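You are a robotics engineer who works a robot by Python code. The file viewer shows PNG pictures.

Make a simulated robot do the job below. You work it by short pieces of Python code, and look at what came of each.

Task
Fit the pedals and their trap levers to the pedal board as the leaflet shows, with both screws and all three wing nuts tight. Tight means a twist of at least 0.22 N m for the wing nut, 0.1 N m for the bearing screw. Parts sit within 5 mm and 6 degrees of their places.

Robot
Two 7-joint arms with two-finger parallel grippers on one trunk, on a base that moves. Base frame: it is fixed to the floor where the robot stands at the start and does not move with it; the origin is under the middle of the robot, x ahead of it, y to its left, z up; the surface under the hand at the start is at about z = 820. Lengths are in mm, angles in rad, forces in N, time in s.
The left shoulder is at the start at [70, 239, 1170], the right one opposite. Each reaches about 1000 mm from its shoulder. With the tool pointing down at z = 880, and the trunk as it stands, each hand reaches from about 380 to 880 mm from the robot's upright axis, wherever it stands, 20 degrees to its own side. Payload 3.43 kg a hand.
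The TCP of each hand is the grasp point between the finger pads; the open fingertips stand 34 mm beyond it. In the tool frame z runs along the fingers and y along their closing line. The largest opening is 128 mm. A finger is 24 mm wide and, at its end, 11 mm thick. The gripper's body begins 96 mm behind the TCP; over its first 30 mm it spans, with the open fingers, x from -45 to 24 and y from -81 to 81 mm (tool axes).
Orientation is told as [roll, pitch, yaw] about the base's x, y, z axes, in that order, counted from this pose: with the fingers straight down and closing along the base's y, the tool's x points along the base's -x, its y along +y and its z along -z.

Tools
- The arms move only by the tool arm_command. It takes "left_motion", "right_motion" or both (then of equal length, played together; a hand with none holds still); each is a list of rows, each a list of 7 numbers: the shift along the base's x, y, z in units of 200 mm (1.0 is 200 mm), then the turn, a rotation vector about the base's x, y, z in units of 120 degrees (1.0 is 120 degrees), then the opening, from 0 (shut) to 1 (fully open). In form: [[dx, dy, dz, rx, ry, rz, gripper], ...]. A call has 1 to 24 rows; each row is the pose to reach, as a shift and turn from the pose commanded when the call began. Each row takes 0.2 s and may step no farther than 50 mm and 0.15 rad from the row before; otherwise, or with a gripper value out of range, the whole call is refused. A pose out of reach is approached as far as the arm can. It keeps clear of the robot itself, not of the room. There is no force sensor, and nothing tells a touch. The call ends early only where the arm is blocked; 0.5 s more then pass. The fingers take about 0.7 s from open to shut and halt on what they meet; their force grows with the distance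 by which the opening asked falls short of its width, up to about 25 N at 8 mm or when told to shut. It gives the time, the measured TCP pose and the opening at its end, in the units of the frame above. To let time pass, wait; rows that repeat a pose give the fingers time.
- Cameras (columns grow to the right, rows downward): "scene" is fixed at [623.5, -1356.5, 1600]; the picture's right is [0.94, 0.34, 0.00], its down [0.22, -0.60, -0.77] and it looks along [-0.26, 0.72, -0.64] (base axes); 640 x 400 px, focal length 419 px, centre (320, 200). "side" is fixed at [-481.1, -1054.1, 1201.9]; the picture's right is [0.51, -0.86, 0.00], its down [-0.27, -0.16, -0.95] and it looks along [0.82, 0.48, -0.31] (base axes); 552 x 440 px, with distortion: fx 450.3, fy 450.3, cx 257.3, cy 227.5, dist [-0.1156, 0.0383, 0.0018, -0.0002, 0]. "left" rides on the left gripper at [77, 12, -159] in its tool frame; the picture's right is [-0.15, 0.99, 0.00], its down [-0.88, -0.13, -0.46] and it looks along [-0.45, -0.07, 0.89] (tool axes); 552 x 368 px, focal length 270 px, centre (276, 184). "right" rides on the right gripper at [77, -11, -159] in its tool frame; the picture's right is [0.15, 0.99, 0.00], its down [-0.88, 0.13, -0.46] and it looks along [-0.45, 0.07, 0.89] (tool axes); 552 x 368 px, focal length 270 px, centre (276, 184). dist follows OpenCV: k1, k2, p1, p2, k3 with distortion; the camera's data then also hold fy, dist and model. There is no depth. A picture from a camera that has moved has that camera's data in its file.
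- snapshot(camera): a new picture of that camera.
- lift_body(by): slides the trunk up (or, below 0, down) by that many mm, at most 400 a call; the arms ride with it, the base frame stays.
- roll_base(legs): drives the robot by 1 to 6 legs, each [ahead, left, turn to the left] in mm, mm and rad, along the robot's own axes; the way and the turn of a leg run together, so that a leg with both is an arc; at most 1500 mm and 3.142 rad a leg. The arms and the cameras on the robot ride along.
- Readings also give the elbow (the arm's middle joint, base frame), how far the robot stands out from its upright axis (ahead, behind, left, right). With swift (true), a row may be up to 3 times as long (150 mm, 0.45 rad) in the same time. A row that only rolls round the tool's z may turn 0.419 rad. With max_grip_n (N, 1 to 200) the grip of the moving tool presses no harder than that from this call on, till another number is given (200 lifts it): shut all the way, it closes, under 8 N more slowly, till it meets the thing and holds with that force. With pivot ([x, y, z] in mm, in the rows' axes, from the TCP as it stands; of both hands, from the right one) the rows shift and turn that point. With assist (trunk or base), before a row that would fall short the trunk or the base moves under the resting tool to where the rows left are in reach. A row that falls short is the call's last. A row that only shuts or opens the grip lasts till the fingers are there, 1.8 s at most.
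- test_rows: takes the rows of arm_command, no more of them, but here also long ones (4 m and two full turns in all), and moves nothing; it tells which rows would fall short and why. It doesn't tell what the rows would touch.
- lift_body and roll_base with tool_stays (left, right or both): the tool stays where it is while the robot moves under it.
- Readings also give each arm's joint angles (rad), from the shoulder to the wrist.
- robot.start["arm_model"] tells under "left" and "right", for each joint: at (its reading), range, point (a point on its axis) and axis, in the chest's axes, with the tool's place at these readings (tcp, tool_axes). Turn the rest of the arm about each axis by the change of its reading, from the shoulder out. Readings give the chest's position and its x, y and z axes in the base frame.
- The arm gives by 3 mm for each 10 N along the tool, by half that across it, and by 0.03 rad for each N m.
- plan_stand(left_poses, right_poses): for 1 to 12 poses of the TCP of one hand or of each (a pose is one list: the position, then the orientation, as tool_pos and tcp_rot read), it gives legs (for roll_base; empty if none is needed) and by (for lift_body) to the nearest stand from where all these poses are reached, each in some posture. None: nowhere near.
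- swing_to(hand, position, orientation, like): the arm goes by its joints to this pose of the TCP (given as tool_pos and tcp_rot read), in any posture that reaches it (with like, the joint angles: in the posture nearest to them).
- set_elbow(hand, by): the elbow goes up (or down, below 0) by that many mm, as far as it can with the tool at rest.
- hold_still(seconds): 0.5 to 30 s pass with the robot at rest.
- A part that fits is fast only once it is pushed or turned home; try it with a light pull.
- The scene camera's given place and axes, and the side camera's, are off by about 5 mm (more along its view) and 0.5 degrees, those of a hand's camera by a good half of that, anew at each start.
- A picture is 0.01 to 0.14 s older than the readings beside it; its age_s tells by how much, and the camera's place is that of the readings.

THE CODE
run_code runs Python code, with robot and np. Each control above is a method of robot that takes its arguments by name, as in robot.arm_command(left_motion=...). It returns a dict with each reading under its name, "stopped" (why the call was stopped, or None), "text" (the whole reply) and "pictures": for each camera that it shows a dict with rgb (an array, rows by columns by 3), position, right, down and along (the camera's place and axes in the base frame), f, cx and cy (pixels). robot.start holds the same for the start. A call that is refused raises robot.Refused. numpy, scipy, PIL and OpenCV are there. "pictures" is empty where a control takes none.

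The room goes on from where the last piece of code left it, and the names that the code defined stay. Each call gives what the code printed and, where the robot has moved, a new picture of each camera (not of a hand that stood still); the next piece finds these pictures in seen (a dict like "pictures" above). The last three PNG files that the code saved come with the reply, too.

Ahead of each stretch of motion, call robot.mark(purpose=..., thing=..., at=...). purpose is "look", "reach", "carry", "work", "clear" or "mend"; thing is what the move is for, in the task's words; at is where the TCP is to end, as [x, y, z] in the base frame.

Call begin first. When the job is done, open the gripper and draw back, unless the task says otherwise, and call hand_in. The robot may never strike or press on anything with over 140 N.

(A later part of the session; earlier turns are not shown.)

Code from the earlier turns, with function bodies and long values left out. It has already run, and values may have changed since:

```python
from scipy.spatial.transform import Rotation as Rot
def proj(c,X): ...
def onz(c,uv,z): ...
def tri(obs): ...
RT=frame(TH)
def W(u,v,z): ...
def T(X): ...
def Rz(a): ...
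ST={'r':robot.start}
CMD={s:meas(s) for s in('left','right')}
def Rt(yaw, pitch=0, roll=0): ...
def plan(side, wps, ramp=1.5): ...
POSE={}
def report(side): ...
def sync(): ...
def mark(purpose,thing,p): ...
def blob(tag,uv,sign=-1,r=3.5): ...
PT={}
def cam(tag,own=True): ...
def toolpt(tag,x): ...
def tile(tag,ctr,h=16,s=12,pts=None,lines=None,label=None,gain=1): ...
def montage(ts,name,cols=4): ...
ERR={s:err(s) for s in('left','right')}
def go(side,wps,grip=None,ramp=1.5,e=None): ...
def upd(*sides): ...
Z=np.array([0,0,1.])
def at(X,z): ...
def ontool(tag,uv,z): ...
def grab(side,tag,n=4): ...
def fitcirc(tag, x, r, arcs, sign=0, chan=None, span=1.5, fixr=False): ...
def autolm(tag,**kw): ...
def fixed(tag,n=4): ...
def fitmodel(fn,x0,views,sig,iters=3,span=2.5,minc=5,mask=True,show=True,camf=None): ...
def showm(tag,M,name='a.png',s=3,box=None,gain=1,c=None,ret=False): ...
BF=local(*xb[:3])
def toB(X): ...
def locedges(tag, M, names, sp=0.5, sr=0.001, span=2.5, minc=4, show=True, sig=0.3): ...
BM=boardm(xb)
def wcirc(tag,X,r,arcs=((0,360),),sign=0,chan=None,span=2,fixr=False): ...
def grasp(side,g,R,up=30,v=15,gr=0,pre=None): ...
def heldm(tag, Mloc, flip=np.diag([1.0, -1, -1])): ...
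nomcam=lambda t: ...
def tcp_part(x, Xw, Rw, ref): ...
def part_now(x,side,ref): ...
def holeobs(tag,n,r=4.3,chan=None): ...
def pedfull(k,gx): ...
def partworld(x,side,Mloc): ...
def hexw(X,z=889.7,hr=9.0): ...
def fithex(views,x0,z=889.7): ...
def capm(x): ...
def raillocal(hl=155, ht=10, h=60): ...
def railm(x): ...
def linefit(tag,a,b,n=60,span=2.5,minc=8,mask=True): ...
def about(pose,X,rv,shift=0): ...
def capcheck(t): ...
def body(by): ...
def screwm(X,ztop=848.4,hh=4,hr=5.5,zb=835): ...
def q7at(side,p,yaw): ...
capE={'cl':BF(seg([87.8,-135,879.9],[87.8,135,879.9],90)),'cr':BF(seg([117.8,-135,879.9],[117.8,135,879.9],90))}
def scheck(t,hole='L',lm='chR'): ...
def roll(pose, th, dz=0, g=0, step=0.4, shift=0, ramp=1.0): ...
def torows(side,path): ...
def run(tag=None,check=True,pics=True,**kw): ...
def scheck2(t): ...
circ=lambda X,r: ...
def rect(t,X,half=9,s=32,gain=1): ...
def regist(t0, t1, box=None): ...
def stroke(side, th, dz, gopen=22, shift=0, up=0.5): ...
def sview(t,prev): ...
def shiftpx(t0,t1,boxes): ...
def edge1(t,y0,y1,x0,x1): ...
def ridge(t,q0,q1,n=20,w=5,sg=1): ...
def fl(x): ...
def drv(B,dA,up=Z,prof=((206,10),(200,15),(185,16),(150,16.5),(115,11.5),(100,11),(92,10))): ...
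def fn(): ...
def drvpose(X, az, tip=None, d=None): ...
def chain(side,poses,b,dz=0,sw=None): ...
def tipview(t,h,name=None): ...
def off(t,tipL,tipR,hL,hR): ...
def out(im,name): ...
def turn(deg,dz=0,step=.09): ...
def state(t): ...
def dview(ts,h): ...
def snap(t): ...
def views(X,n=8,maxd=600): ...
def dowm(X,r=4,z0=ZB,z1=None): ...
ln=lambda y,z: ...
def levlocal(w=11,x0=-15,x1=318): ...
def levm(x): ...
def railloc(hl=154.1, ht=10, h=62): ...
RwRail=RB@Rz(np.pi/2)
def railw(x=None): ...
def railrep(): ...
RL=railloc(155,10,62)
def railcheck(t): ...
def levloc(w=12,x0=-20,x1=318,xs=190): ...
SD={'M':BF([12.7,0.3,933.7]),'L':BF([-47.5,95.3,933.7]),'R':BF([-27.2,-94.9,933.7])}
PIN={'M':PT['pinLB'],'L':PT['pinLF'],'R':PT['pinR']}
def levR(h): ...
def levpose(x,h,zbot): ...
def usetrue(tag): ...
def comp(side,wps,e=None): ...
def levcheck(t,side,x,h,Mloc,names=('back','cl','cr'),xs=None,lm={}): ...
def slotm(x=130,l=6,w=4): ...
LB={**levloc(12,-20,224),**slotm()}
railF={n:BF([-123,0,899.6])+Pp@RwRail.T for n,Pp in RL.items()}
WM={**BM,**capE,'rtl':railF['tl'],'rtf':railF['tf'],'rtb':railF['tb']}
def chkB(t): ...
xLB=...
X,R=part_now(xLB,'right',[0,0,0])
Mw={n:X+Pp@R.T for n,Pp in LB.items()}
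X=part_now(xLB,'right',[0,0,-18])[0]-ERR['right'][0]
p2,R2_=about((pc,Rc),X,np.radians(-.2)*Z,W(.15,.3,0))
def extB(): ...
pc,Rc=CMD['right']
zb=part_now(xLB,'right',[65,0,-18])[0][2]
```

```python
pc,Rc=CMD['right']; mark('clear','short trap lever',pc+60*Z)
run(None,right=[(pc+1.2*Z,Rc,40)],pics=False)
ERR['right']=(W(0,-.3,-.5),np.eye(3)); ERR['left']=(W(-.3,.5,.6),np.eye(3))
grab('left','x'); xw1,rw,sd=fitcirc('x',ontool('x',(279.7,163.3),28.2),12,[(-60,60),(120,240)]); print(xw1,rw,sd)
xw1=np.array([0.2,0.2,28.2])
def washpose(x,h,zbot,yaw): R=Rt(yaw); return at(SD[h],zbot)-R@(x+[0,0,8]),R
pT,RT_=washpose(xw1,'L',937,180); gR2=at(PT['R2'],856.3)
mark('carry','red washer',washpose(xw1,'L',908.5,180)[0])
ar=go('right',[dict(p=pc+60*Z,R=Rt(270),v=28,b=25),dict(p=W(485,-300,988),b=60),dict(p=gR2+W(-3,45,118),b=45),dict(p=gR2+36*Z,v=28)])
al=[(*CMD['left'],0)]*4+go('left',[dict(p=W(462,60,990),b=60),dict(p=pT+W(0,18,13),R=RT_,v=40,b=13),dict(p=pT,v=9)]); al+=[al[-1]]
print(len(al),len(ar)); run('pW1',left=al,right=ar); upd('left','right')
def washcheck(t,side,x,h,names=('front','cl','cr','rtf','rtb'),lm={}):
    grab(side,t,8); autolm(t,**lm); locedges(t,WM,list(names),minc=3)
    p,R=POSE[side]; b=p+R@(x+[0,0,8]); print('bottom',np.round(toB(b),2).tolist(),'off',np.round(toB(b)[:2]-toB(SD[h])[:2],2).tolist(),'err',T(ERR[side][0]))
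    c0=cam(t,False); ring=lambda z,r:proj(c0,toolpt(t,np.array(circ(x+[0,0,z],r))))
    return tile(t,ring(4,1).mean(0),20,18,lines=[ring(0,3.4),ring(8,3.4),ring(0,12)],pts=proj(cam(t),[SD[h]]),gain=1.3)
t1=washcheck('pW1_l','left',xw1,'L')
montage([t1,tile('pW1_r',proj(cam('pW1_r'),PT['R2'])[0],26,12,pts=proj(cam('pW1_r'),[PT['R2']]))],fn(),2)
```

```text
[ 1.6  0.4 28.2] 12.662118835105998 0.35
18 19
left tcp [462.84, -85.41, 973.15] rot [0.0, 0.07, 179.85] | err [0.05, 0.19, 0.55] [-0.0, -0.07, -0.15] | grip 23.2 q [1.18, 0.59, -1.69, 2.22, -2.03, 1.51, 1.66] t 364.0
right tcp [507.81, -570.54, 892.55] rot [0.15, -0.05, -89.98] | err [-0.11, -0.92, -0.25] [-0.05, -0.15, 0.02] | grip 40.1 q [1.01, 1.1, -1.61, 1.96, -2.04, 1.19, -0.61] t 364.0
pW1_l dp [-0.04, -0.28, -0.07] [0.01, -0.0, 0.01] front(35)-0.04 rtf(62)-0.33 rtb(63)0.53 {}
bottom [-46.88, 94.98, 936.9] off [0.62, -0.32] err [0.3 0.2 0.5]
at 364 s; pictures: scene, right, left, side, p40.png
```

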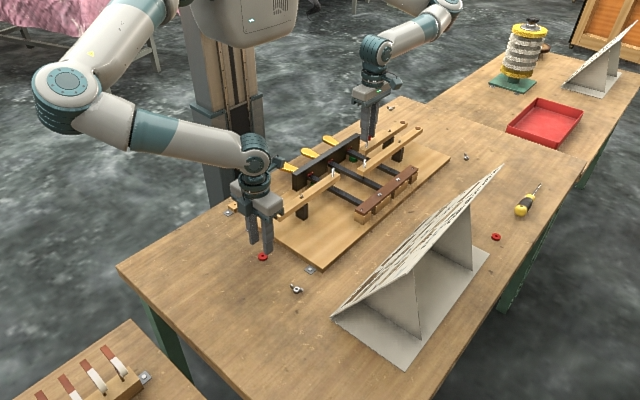

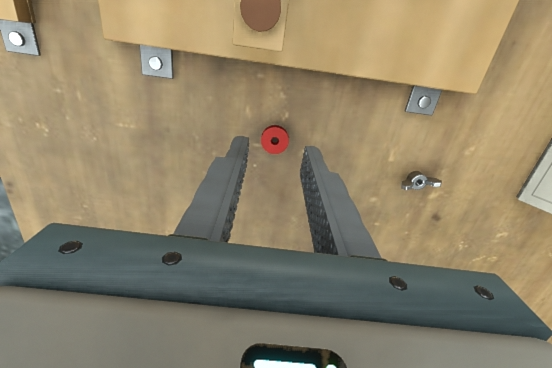

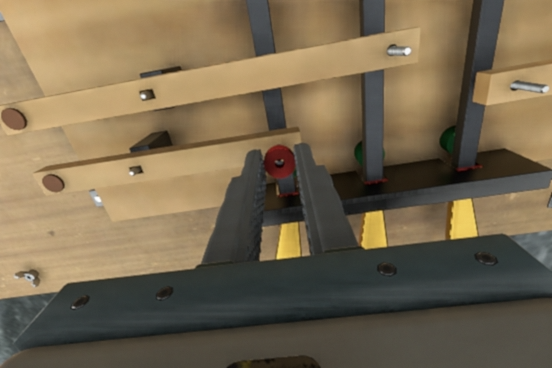

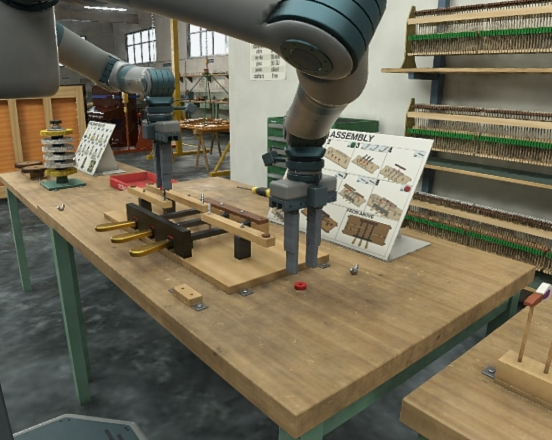

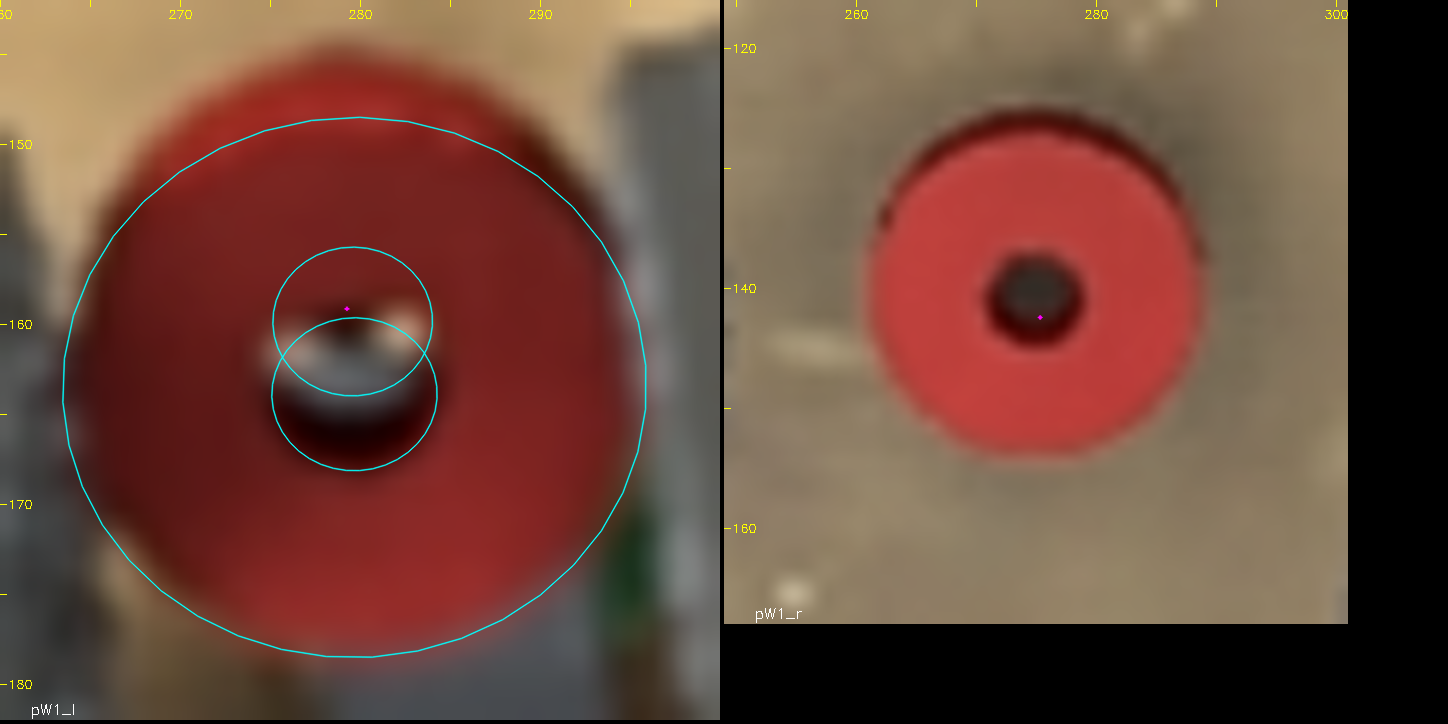

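```python
pc,Rc=CMD['left']; d=W(-.55,.3,0)
al=plan('left',[dict(p=pc+d-1.2*Z,v=2,b=.4),dict(p=pc+d-10*Z,v=2.8)],1.0)
Xw,rw=wcirc('pW1_r',onz(cam('pW1_r'),(274.8,141),828),3.4); print(T(Xw),rw)
ar=go('right',[dict(p=at(Xw,856.2),R=Rt(270),v=10)])
run('pW2',left=al,right=ar); upd('left','right')
t1=washcheck('pW2_l','left',xw1,'L')
q=blob('pW2_r',(275,159),-1,6); print(q,ontool('pW2_r',q,POSE['right'][0][2]-828))
montage([t1,tile('pW2_r',(275,159),40,8)],fn(),2)
```

```text
[ 507.4 -568.7  828. ] 3.477093016374307
left tcp [462.23, -85.24, 961.77] rot [-0.0, 0.05, 179.89] | err [-0.01, 0.07, -0.83] [0.0, -0.05, -0.11] | grip 23.2 q [1.17, 0.59, -1.7, 2.21, -2.05, 1.5, 1.65] t 365.6
right tcp [506.11, -567.62, 856.3] rot [0.02, 0.03, -90.03] | err [-1.38, 0.15, -0.15] [-0.03, -0.17, -0.01] | grip 40.1 q [0.98, 1.06, -1.65, 1.9, -2.08, 1.12, -0.6] t 365.6
pW2_l dp [0.05, 0.51, -0.23] [0.06, -0.02, -0.04] front(37)-0.05 rtf(59)-0.42 rtb(61)0.52 {}
bottom [-48.31, 95.15, 926.1] off [-0.81, -0.15] err [-0.5  0.1 -0.3]
[276.1 160. ] [-0.5  0.7 28.3]
at 366 s; pictures: scene, right, left, side, p41.png
```

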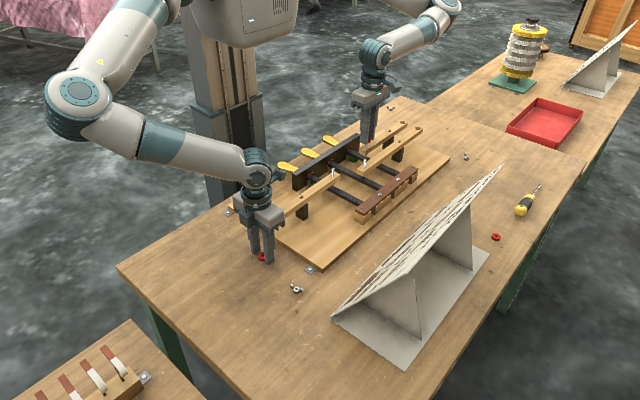

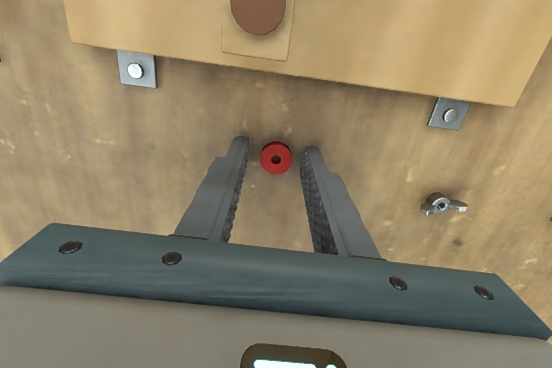

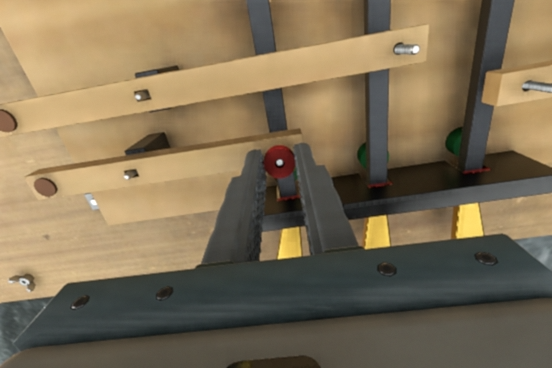

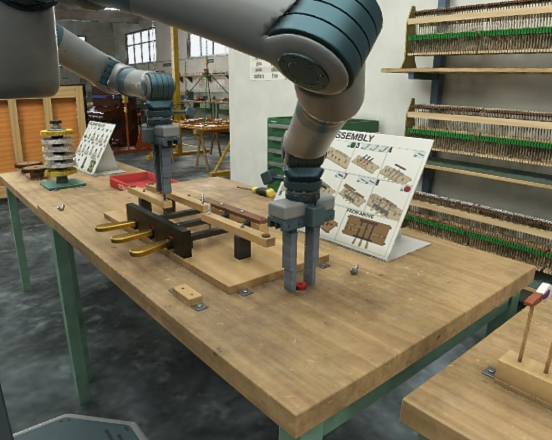

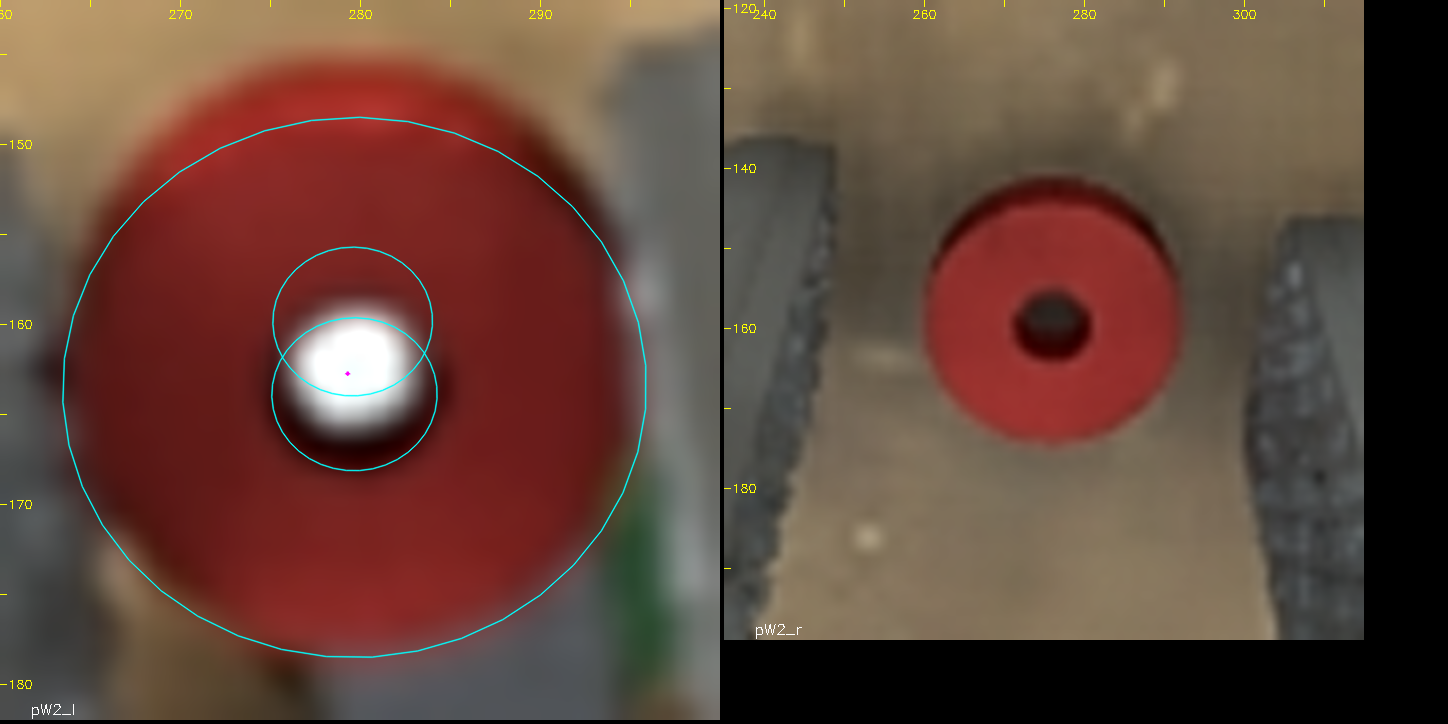

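```python
pc,Rc=CMD['left']; pr_,Rr_=CMD['right']
al=plan('left',[dict(p=pc+W(.3,0,-18.3),v=5)],1.0)
run('pW3',left=al,right=[(pr_+W(.5,-.3,0),Rr_,36)]+[(pr_+W(.5,-.3,0),Rr_,0)]*2,max_grip_n=12); upd('left','right')
t1=washcheck('pW3_l','left',xw1,'L')
assert 22.5<ST['r']['right_grip_width']<24.5
zw=POSE['right'][0][2]-828; xw2,rw,sd=fitcirc('pW3_r',ontool('pW3_r',blob('pW3_r',(275,160),-1,6),zw),3.4,[(0,360)]); print(xw2,rw,sd)
montage([t1,tile('pW3_r',(275,159),40,8)],fn(),2)
pc,Rc=CMD['left']; mark('clear','red washer',pc+50*Z)
run(None,left=[(pc+.5*Z,Rc,38)],pics=False)
SD['R']=BF([-26.9,-94.7,933.7]); pT,RT_=washpose(xw2,'R',937,270); p,R=POSE['right']
mark('carry','red washer',washpose(xw2,'R',908.5,270)[0])
ERR['left']=(W(0,.3,.3),np.eye(3))
al=go('left',[dict(p=pc+48*Z,R=Rt(184),v=22,b=20),dict(p=W(620,-50,1000),R=Rt(220),g=40,b=60),dict(p=W(768,-75,985),R=Rt(262))])
ar=go('right',[dict(p=p+40*Z,v=18,b=20),dict(p=W(505,-545,985),v=40,b=35),dict(p=pT+W(1,-20,14),R=RT_,v=40,b=14),dict(p=pT,v=9)],e=(W(-.5,.2,-.3),np.eye(3))); ar+=[ar[-1]]
print(len(al),len(ar)); run('pW4',left=al,right=ar); upd('left','right')
t1=washcheck('pW4_r','right',xw2,'R',names=('front','back','cl','cr','rtf','rtb'))
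montage([t1],fn(),1)
```

```text
left tcp [462.51, -85.48, 944.95] rot [-0.05, 0.07, 179.86] | err [-0.03, -0.17, 0.65] [0.05, -0.07, -0.14] | grip 23.2 q [1.14, 0.59, -1.71, 2.18, -2.09, 1.48, 1.64] t 367.2
right tcp [508.2, -568.46, 856.47] rot [-0.17, 0.08, -90.03] | err [0.21, -0.39, 0.02] [0.03, 0.02, -0.0] | grip 23.0 q [0.98, 1.06, -1.65, 1.89, -2.07, 1.12, -0.61] t 367.2
pW3_l dp [-0.05, -0.21, -0.29] [-0.01, -0.01, -0.03] front(33)0.05 rtf(51)-0.39 rtb(56)0.36 {}
bottom [-47.08, 94.89, 908.9] off [0.42, -0.41] err [ 0.3 -0.2  0.8]
[-0.9 -0.1 28.5] 3.5296660250892735 0.1
14 16
left tcp [768.44, -73.44, 985.38] rot [-0.15, -0.13, -97.98] | err [0.44, 1.86, 0.68] [-0.11, 0.17, 0.02] | grip 40.0 q [1.26, 0.33, -1.44, 1.15, -1.86, 1.48, 2.24] t 372.2
right tcp [485.83, -274.57, 974.65] rot [0.03, 0.34, -89.94] | err [-0.42, -0.2, 0.88] [0.34, -0.03, 0.06] | grip 23.3 q [1.13, 0.5, -1.58, 2.12, -2.02, 1.58, 0.05] t 372.2
pW4_r dp [1.18, 0.05, 0.1] [-0.07, 0.19, -0.04] front(29)-1.10 back(12)-0.35 cl(54)0.11 cr(55)0.12 rtf(48)0.11 rtb(20)0.30 {}
bottom [-26.31, -94.66, 938.03] off [0.59, 0.04] err [ 0.2 -0.   0.7]
at 372 s; pictures: scene, right, left, side, p42.png, p43.png
```

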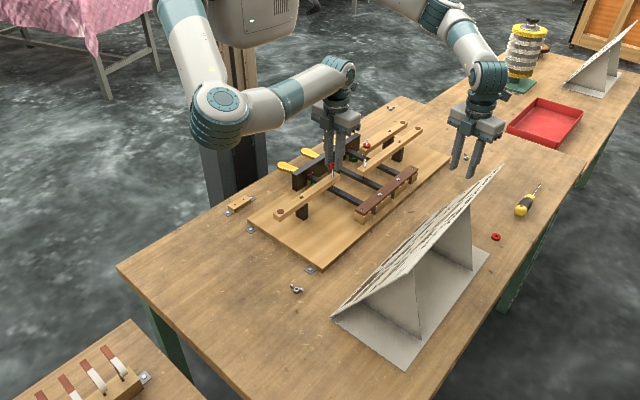

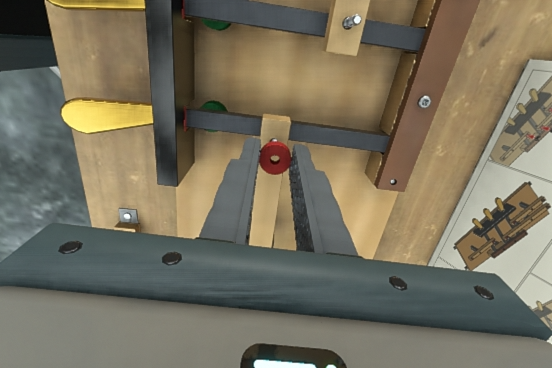

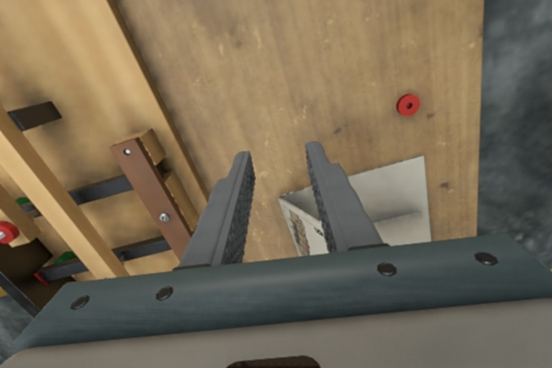

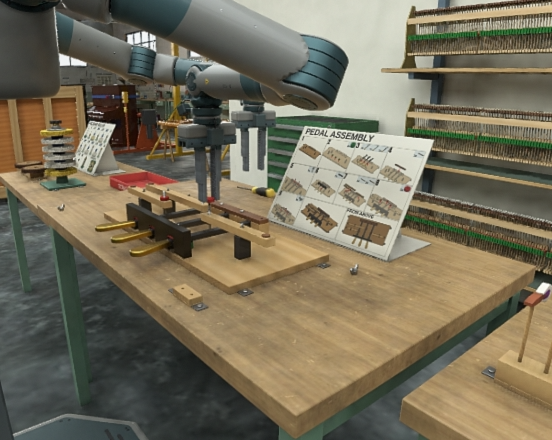

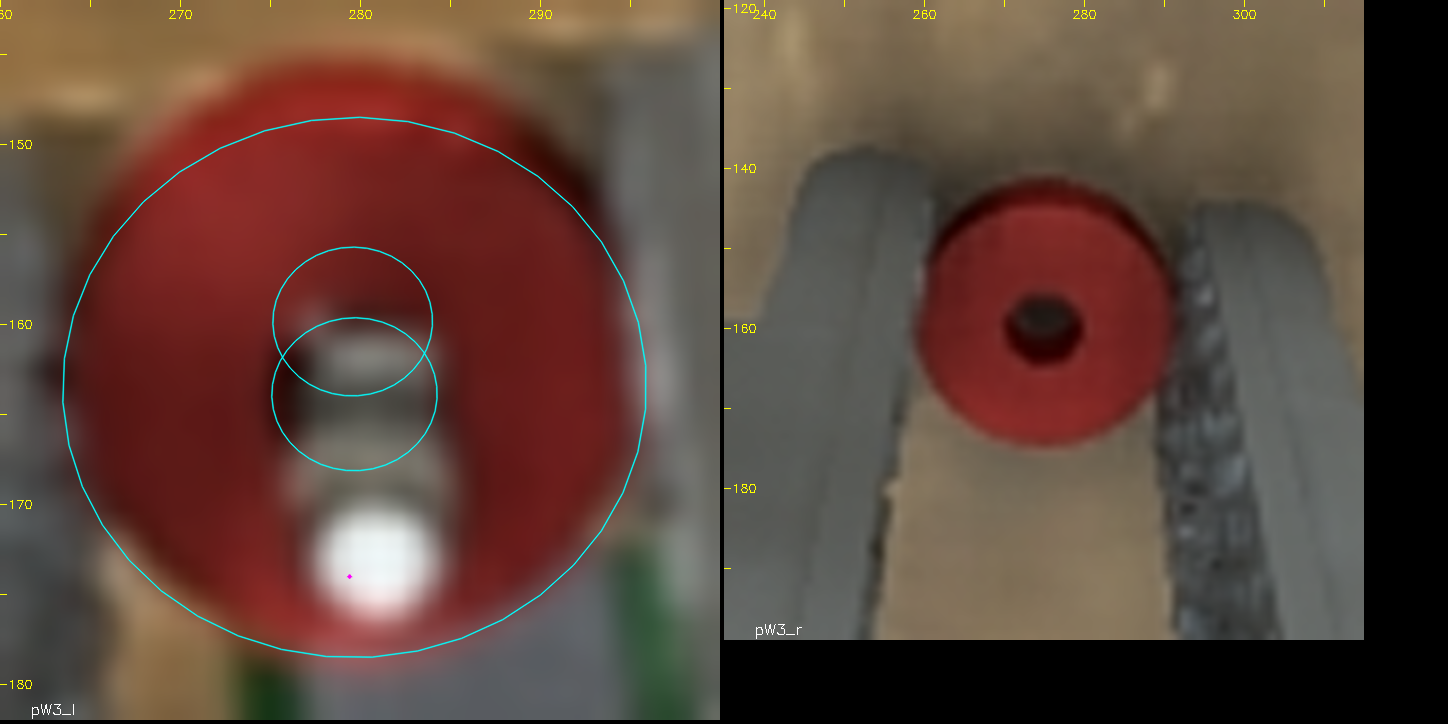

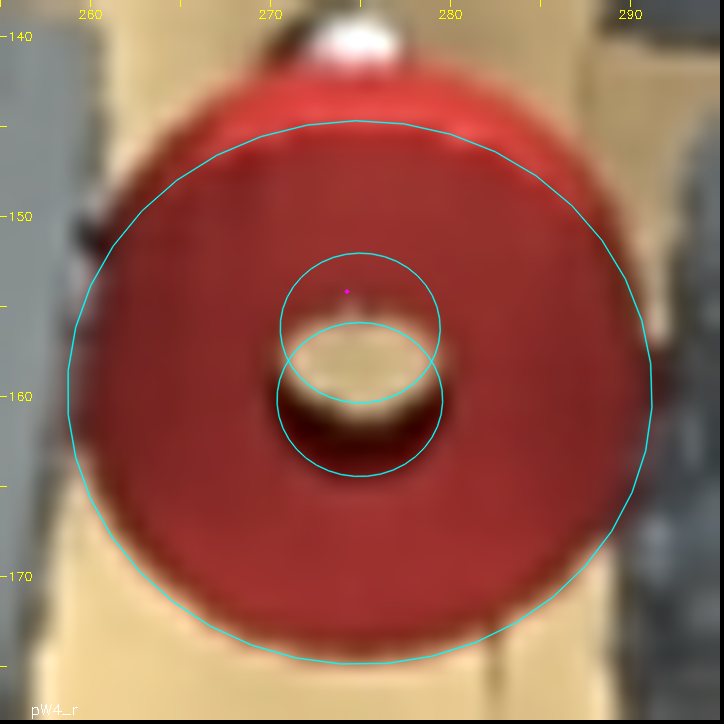

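```python
t='pW4_r'; c=cam(t); WM['rtr']=railF['tr']
ts=[tile(t,proj(c,X)[0],10,20,pts=proj(c,[X]),lines=[proj(c,circ(X,r))]) for X,r in((PT['sR'],5.2),(SD['M'],2.2),(at(PT['cpR'],879.9),3.3),(at(SD['R'],908.3),3),(at(SD['M'],908.3),3),(PT['hb2'],3.5))]
ts.append(tile(t,(168,184),14,14,lines=[proj(c,railF['tr'])]))
montage(ts,fn(),4)
```

```text
at 372 s; pictures: p44.png
```

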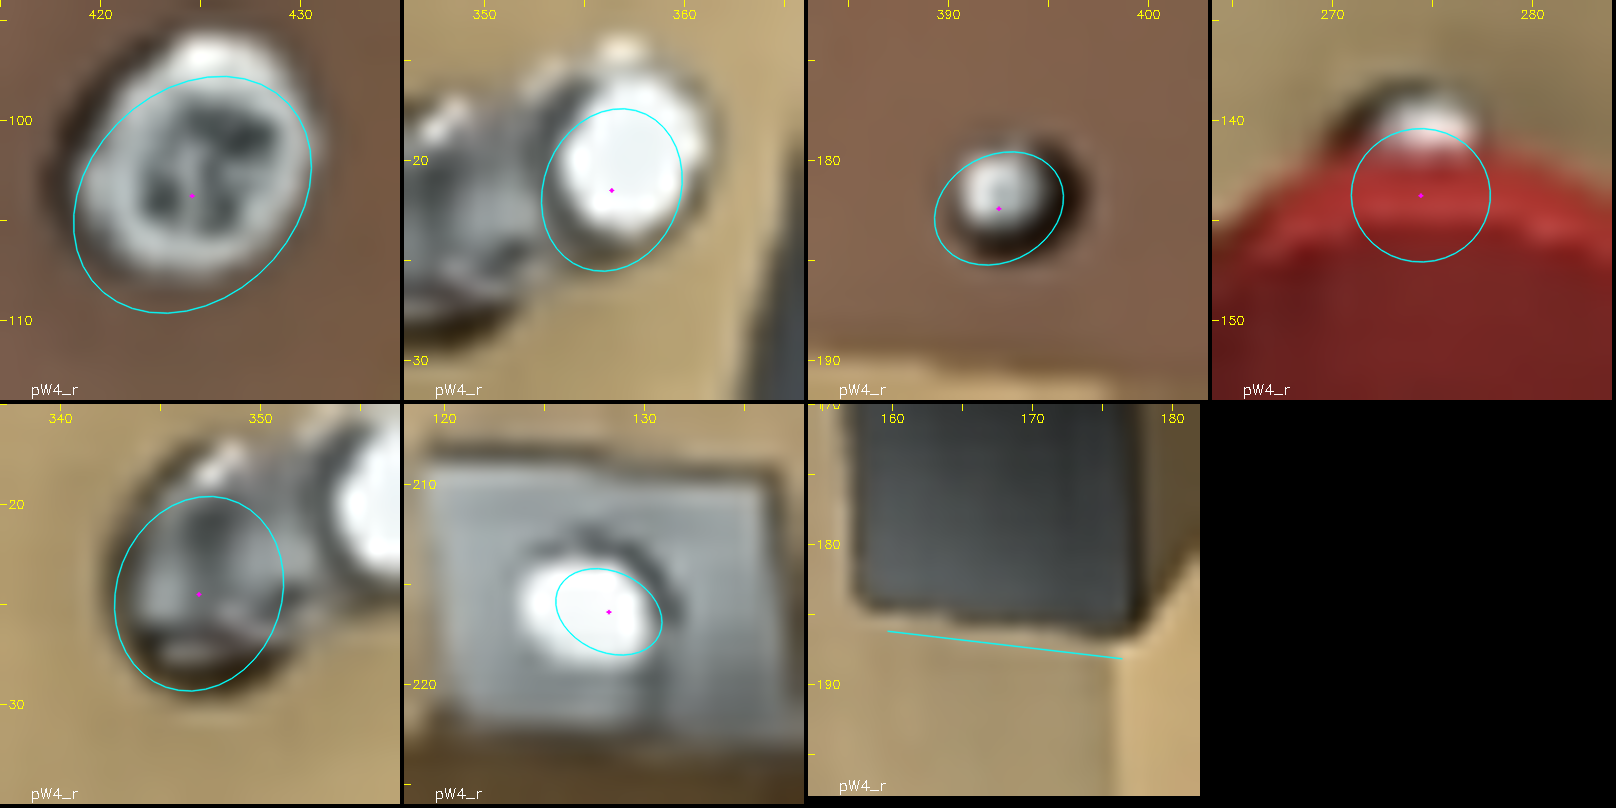

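```python
pc,Rc=CMD['right']; d=W(-.35,1.05,0)
run('pW5',right=plan('right',[dict(p=pc+d-1.8*Z,v=2,b=.4),dict(p=pc+d-11*Z,v=2.8)],1.0)); upd('right')
t1=washcheck('pW5','right',xw2,'R',names=('back','cl','cr','rtf','rtb','rtr')); montage([t1],fn(),1)
```

```text
right tcp [485.18, -273.62, 962.54] rot [0.06, 0.39, -89.99] | err [-0.72, -0.3, -0.23] [0.39, -0.06, 0.01] | grip 23.3 q [1.12, 0.49, -1.59, 2.11, -2.04, 1.57, 0.05] t 373.8
pW5 dp [0.7, 1.98, 0.44] [0.01, 0.11, -0.11] back(14)-0.37 cl(53)0.01 cr(54)0.09 rtf(46)-0.52 rtb(47)1.02 rtr(6)-0.12 {}
bottom [-26.82, -95.83, 926.58] off [0.08, -1.13] err [-0.1 -2.2  0.3]
at 374 s; pictures: scene, right, side, p45.png
```

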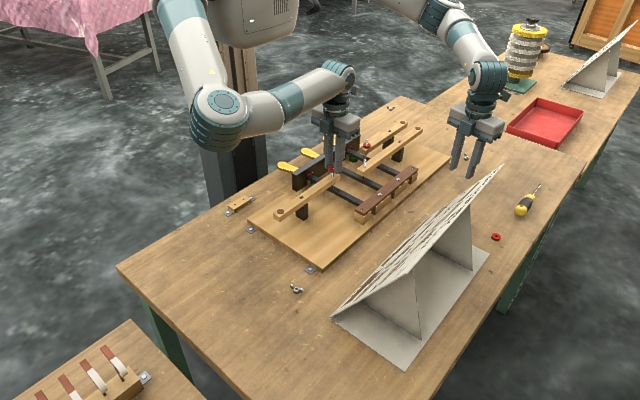

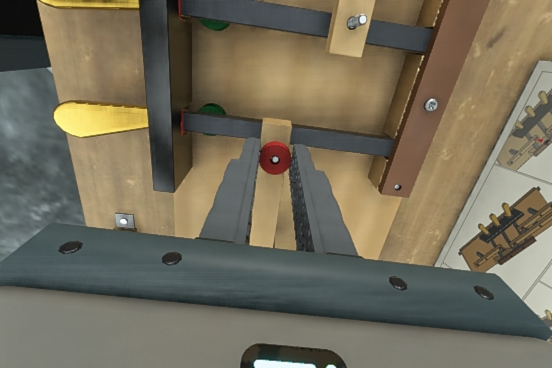

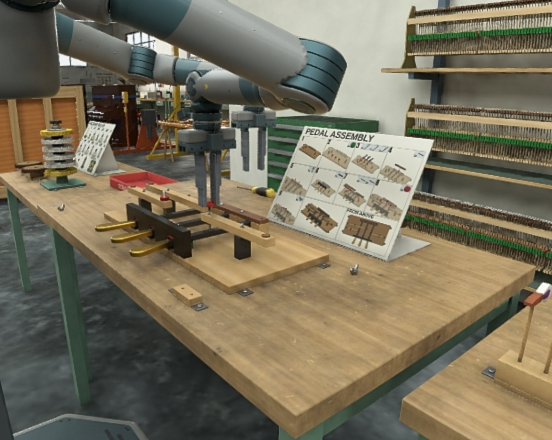

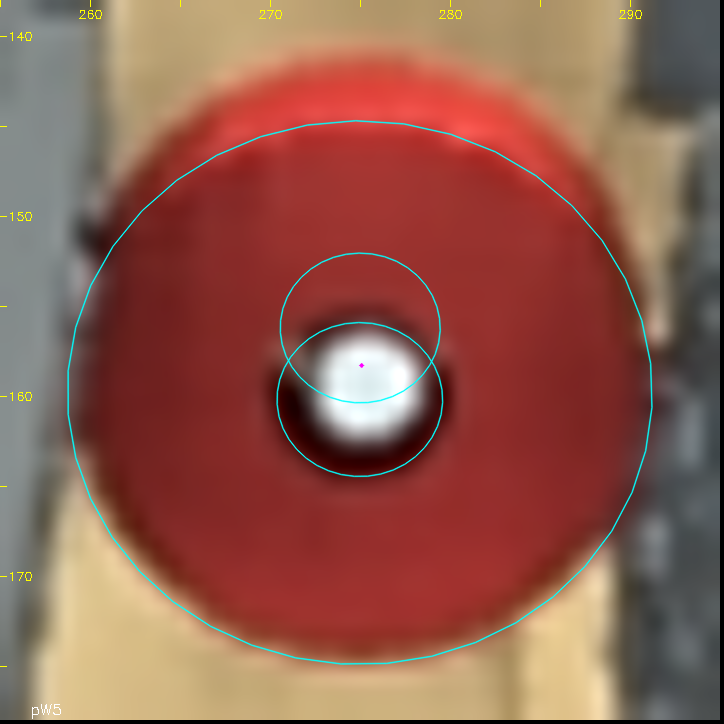

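```python
pc,Rc=CMD['right']
run('pW6',right=plan('right',[dict(p=pc+W(0.2,0.2,-18.8),v=5)],1.0)); upd('right')
washcheck('pW6','right',xw2,'R',names=('back','cl','cr','rtf','rtb','rtr'))
for t in('pW1_r','pW2_r','pW3_r'): 
    autolm(t,bFR=5,bBR=4); locedges(t,BM,['right'],minc=3)
V1=['gB','hB_r','pW1_r','pW2_r']; V2=['gA_l','hA_l','d3','d1']
montage([tile(t,proj(cam(t),PT['N1'])[0],30,8,pts=proj(cam(t),[PT['N1']])) for t in V1]+[tile(t,proj(cam(t),PT['N2'])[0],30,8,pts=proj(cam(t),[PT['N2']])) for t in V2],fn(),4); print(T(PT['N1']),T(PT['N2']))
```

```text
right tcp [485.96, -273.38, 943.9] rot [0.06, 0.34, -89.99] | err [-0.14, -0.27, -0.07] [0.34, -0.06, 0.01] | grip 23.3 q [1.1, 0.49, -1.62, 2.08, -2.07, 1.53, 0.04] t 375.2
pW6 dp [0.63, 1.49, 0.52] [-0.0, 0.15, -0.05] back(14)-0.44 cl(52)-0.03 cr(54)0.12 rtf(47)-0.57 rtb(42)0.99 rtr(6)-0.13 {}
bottom [-26.31, -95.22, 907.63] off [0.59, -0.52] err [ 0.3 -1.8  0.1]
lost bBR
pW1_r dp [-0.18, 0.7, 0.26] [0.03, 0.02, -0.02] right(60)0.19 {'bFR': [0.0, -0.8]}
lost bBR
pW2_r dp [-0.1, 1.3, 0.42] [0.03, 0.01, -0.03] right(49)0.15 {'bFR': [0.1, -1.7]}
pW3_r dp [1.38, 0.81, 0.24] [0.02, -0.05, -0.01] right(60)0.21 {'bFR': [0.2, -2.1], 'bBR': [0.3, -0.9]}
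[ 644.3 -588.7  829.6] [678.5 199.7 829.6]
at 375 s; pictures: scene, right, side, p46.png
```

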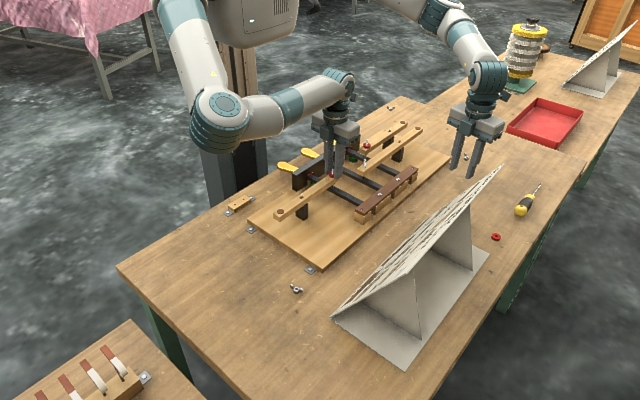

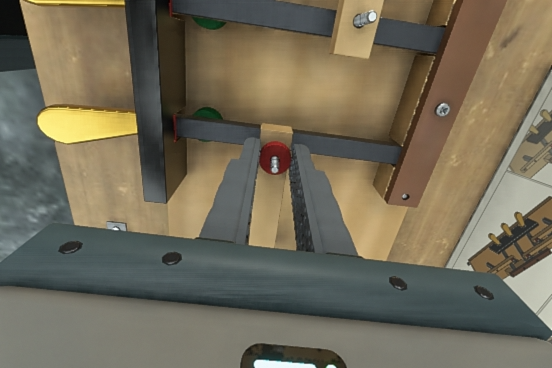

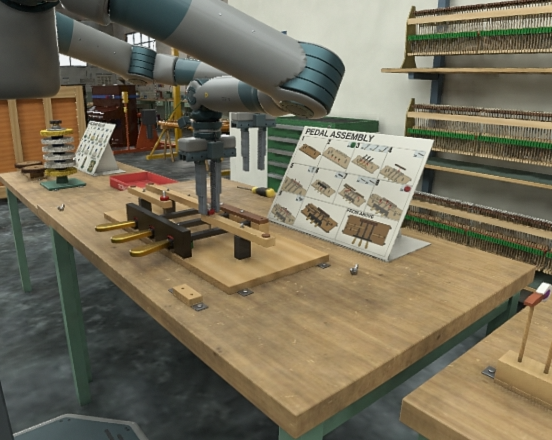

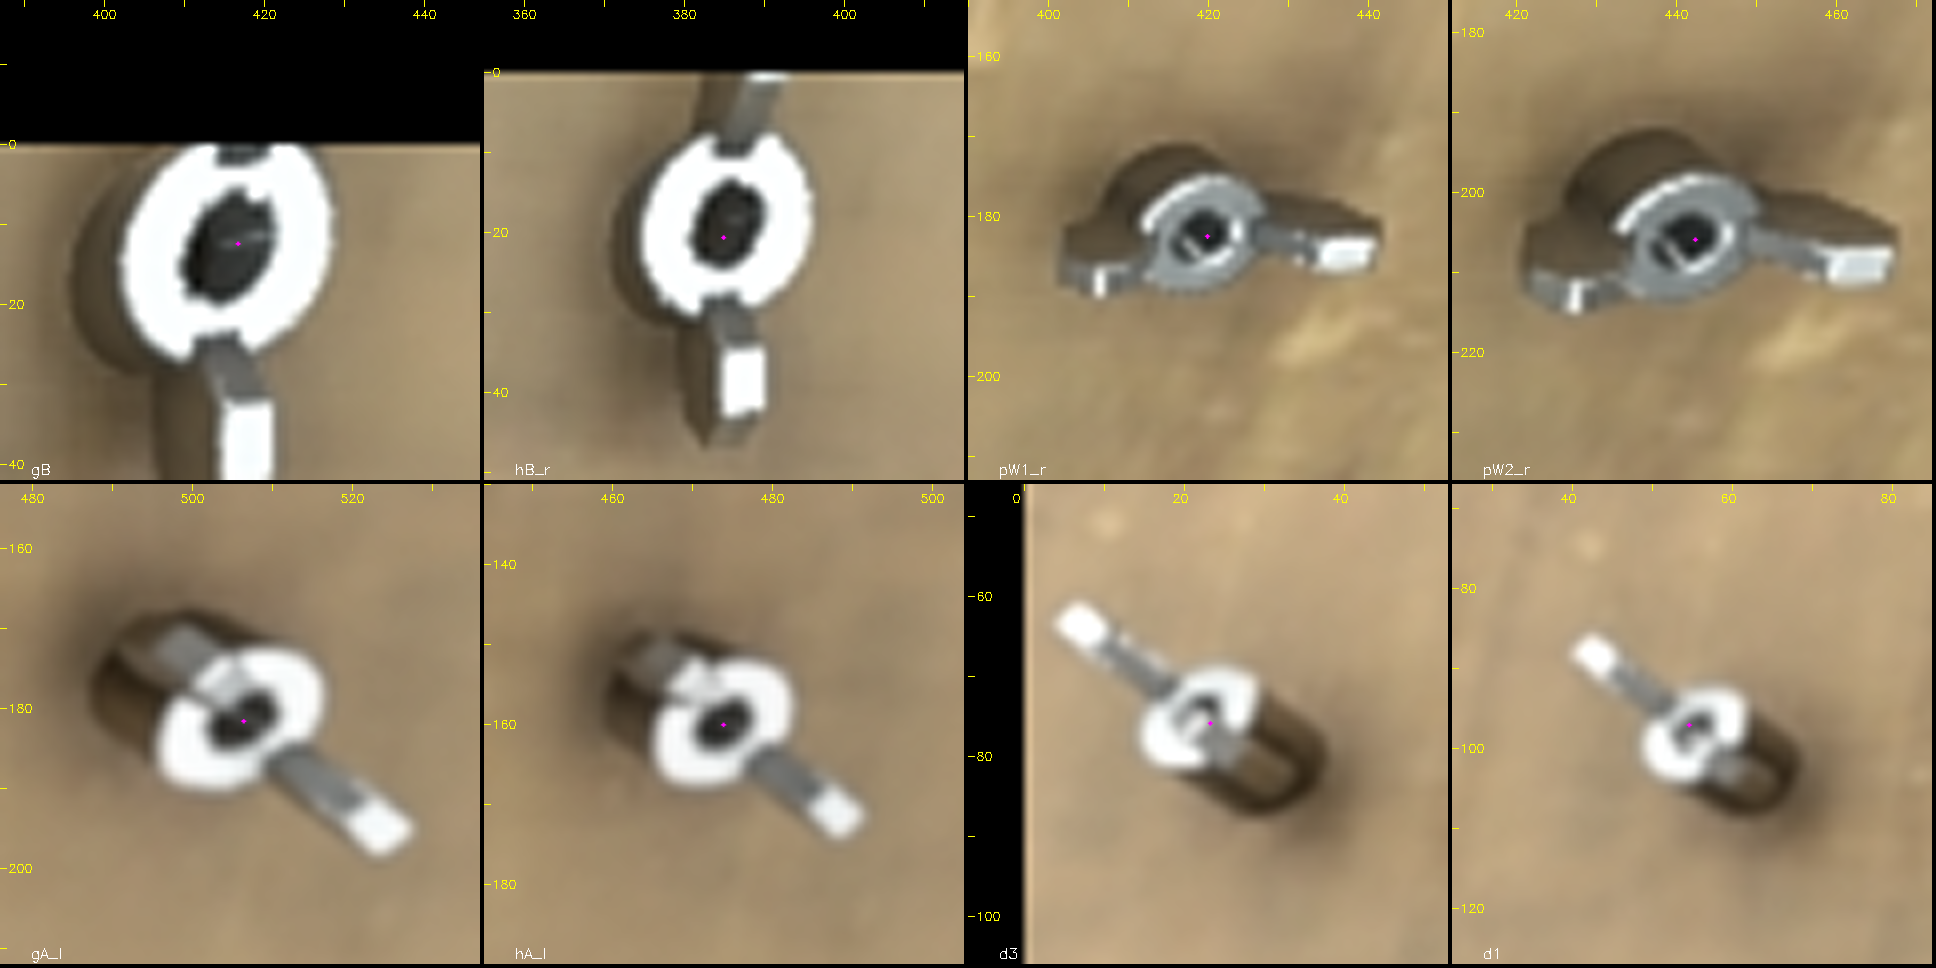

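```python
Xw,res=tri([(cam('hB_r'),(387.3,38.5)),(cam('pW1_r'),(437,184.7)),(cam('pW2_r'),(463,209.2))]); print(T(Xw),res)
Xn,res=tri([(cam('hB_r'),(385.3,19.0)),(cam('gB'),(415.3,12.8)),(cam('pW1_r'),(419.3,182.2)),(cam('pW2_r'),(441.5,205.5))]); print(T(Xn),res)
d=T(Xw-Xn); wN1=np.degrees(np.arctan2(d[1],d[0])); print(wN1,np.hypot(*d[:2]))
X2=[onz(cam(t),q,Xw[2]) for t,q in(('gA_l',(523.5,194.8)),('hA_l',(488,171)),('d3',(7,63.3)),('d1',(42.7,88.3)))]; d=T(np.mean(X2,0)-PT['N2']); wN2=np.degrees(np.arctan2(d[1],d[0])); print([T(x) for x in X2],wN2,np.hypot(*d[:2]))
def nutloc(rb=8,hb=10,th=2,prof=((7.5,2),(12,5),(17,12),(17,15),(15.5,18),(11,18),(5,10))):
    M={'top':np.array(circ(np.array([0,0,hb*1.]),rb)),'bot':np.array(circ(np.zeros(3),rb)),'hole':np.array(circ(np.array([0,0,hb*1.]),3.2))}
    for sx in(1,-1):
        for sy in(1,-1): M[f'w{sx}{sy}']=np.array([[sx*r,sy*th,z] for r,z in prof],float)
    return M
NL=nutloc()
def nutw(X,ang,zb=820): R=RT@Rz(np.radians(ang)); return {n:at(X,zb)+Pp@R.T for n,Pp in NL.items()}
N3=onz(cam('hB_l'),(272.5,229),829.8); print(T(N3))
montage([tile(t,proj(cam(t),Xn)[0],30,10,lines=[proj(cam(t),m) for m in nutw(Xn,wN1).values()]) for t in V1[1:]]+[tile(t,proj(cam(t),PT['N2'])[0],30,10,lines=[proj(cam(t),m) for m in nutw(PT['N2'],wN2).values()]) for t in('gA_l','d3')]+[tile('hB_l',(272,229),20,15)],fn(),3)
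```

```text
[ 655.4 -585.4  836.9] [[0.0, 0.0], [0.1, -0.0], [-0.1, 0.0]]
[ 643.9 -588.8  828.9] [[-0.6, 1.1], [1.0, -1.0], [-0.2, 0.0], [-0.1, 0.0]]
16.28182025694324 11.913802504574068
[array([669.4, 208.1, 836.9]), array([669.4, 208.1, 836.9]), array([666.4, 210.4, 836.9]), array([669.8, 207.1, 836.9])] 138.0674666661423 13.091946467805872
[287.2 322.4 829.8]
at 375 s; pictures: p47.png
```

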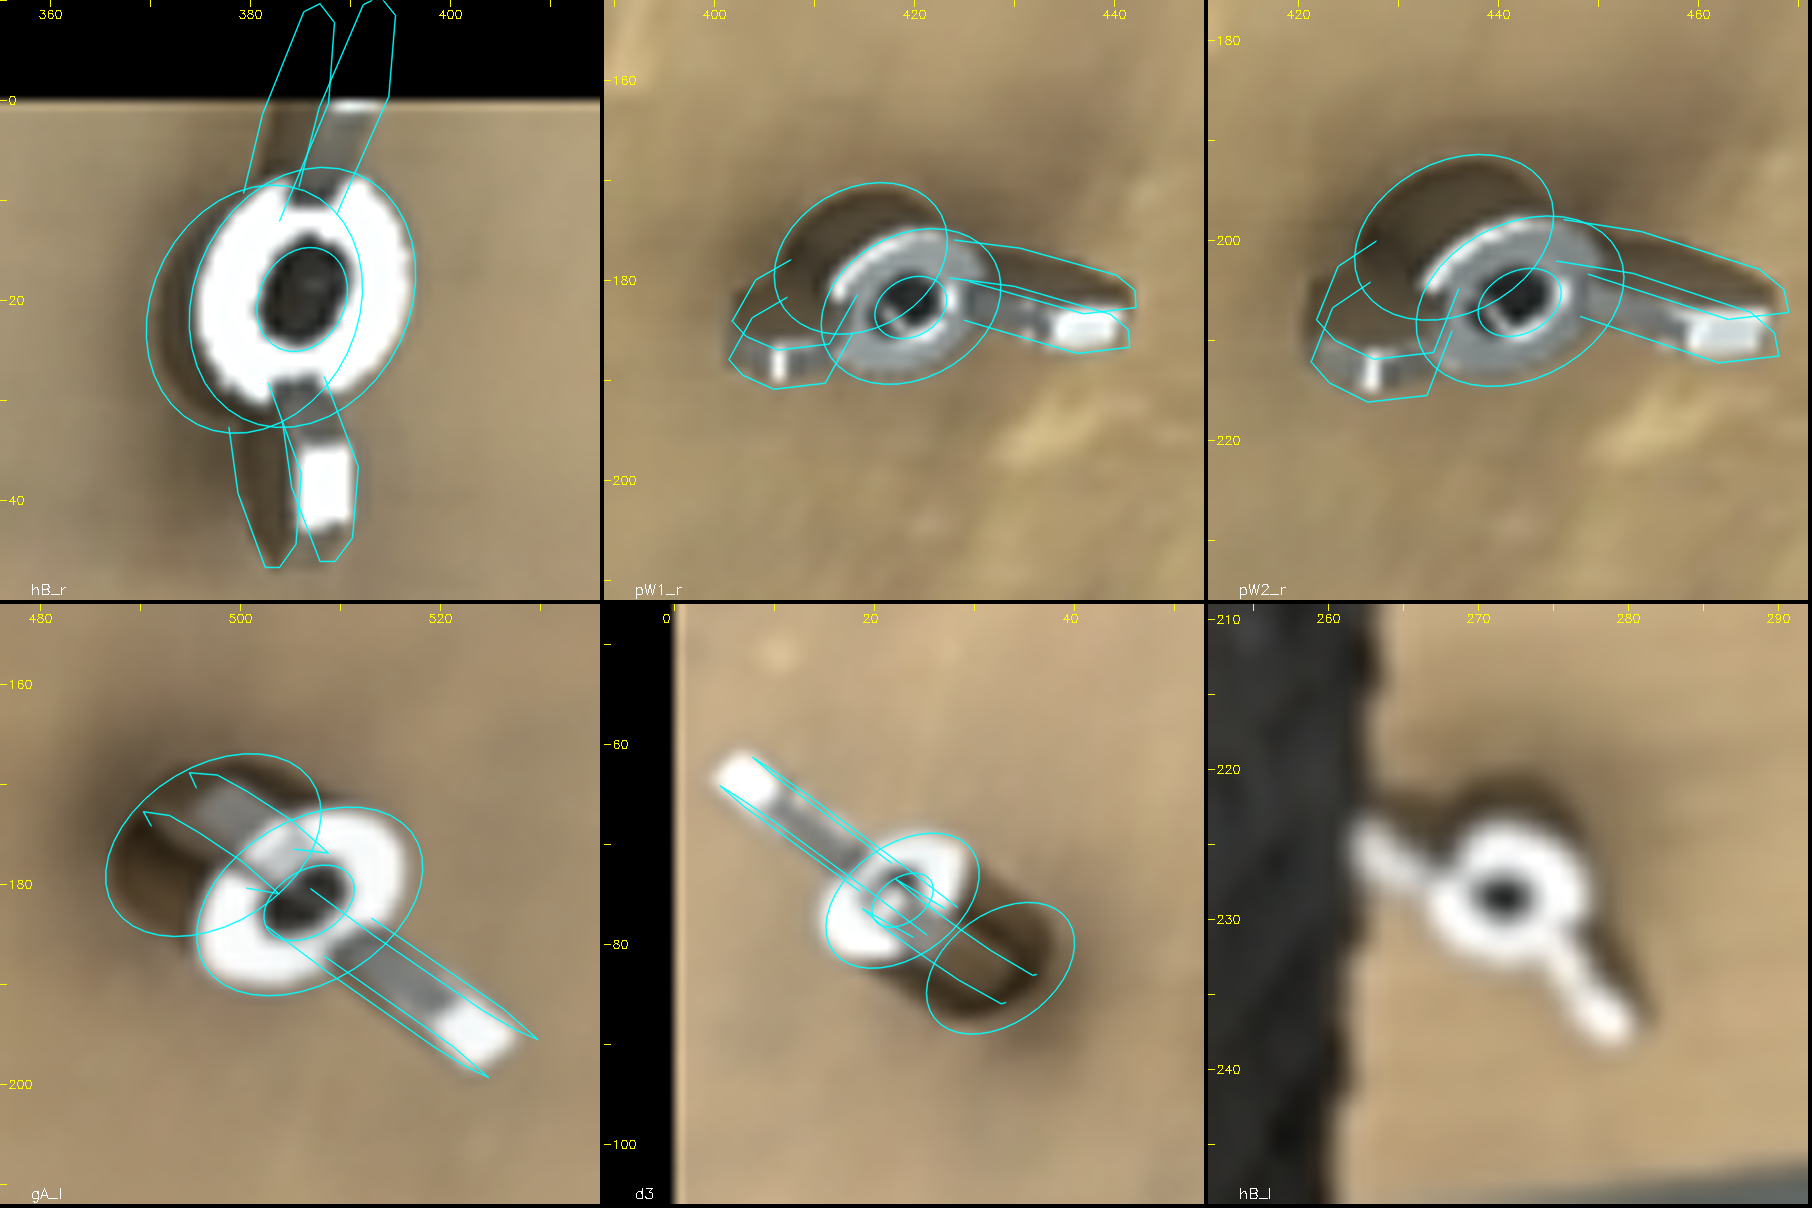

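```python
NL=nutloc(7.3,9,1.8,((7.3,2),(11.5,4.5),(16.3,11),(16.3,14),(14.7,17),(10.3,17),(5,9)))
PT['N1']=at(Xn,829.2); PT['N3']=at(N3,829.2)
pc,Rc=CMD['right']; mark('clear','red washer',pc+50*Z)
run(None,right=[(pc+.5*Z,Rc,38)],pics=False)
ERR['right']=(W(0,-.5,0),np.eye(3)); gN1=at(PT['N1'],856.3); mark('reach','wing nut and far red washer',gN1)
ar=go('right',[dict(p=pc+46*Z,R=Rt(276),v=22,b=20),dict(p=W(500,-450,992),R=Rt(325),g=32,b=60),dict(p=gN1+W(-145,12,95),R=Rt(366),b=30),dict(p=gN1+W(-145,0,44),R=Rt(376),v=30)])
print(len(ar)); run('x',right=ar)
r=robot.roll_base(legs=[[145,0,0]]); ST['r']=r; sync(); print(T([*r['robot x, y, heading'][:2],0]),r['robot x, y, heading'],r['stopped'])
for s in('left','right'): grab(s,'n0_'+s[0],8); report(s)
upd('left','right')
c=cam('n0_r'); cl=cam('n0_l')
montage([tile('n0_r',proj(c,PT['N1'])[0],30,12,lines=[proj(c,m) for m in nutw(PT['N1'],wN1).values()]),tile('n0_l',proj(cl,PT['R3'])[0],20,18,pts=proj(cl,[PT['R3']]))],fn(),2)
```

```text
17
right tcp [497.25, -590.12, 900.41] rot [0.37, 0.11, 15.88] | err [-1.67, -1.85, 0.11] [0.33, 0.21, -0.12] | grip 32.9 q [1.24, 1.14, -1.89, 1.99, -1.98, 1.08, -2.44] t 380.1
[ 189.3 -200.8    0. ] [100.3, -257.1, -0.385] None
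left tcp [914.1, -76.44, 985.29] rot [-0.19, -0.04, -98.06] | err [0.0, 0.0, 0.0] [0.0, 0.0, 0.0] | grip 40.0 q [1.26, 0.33, -1.43, 1.15, -1.85, 1.48, 2.24] t 382.6
right tcp [644.52, -590.39, 900.23] rot [0.42, 0.06, 15.78] | err [0.0, 0.0, 0.0] [0.0, 0.0, 0.0] | grip 32.9 q [1.24, 1.14, -1.89, 1.99, -1.98, 1.08, -2.44] t 382.6
at 383 s; pictures: scene, right, left, side, p48.png
```

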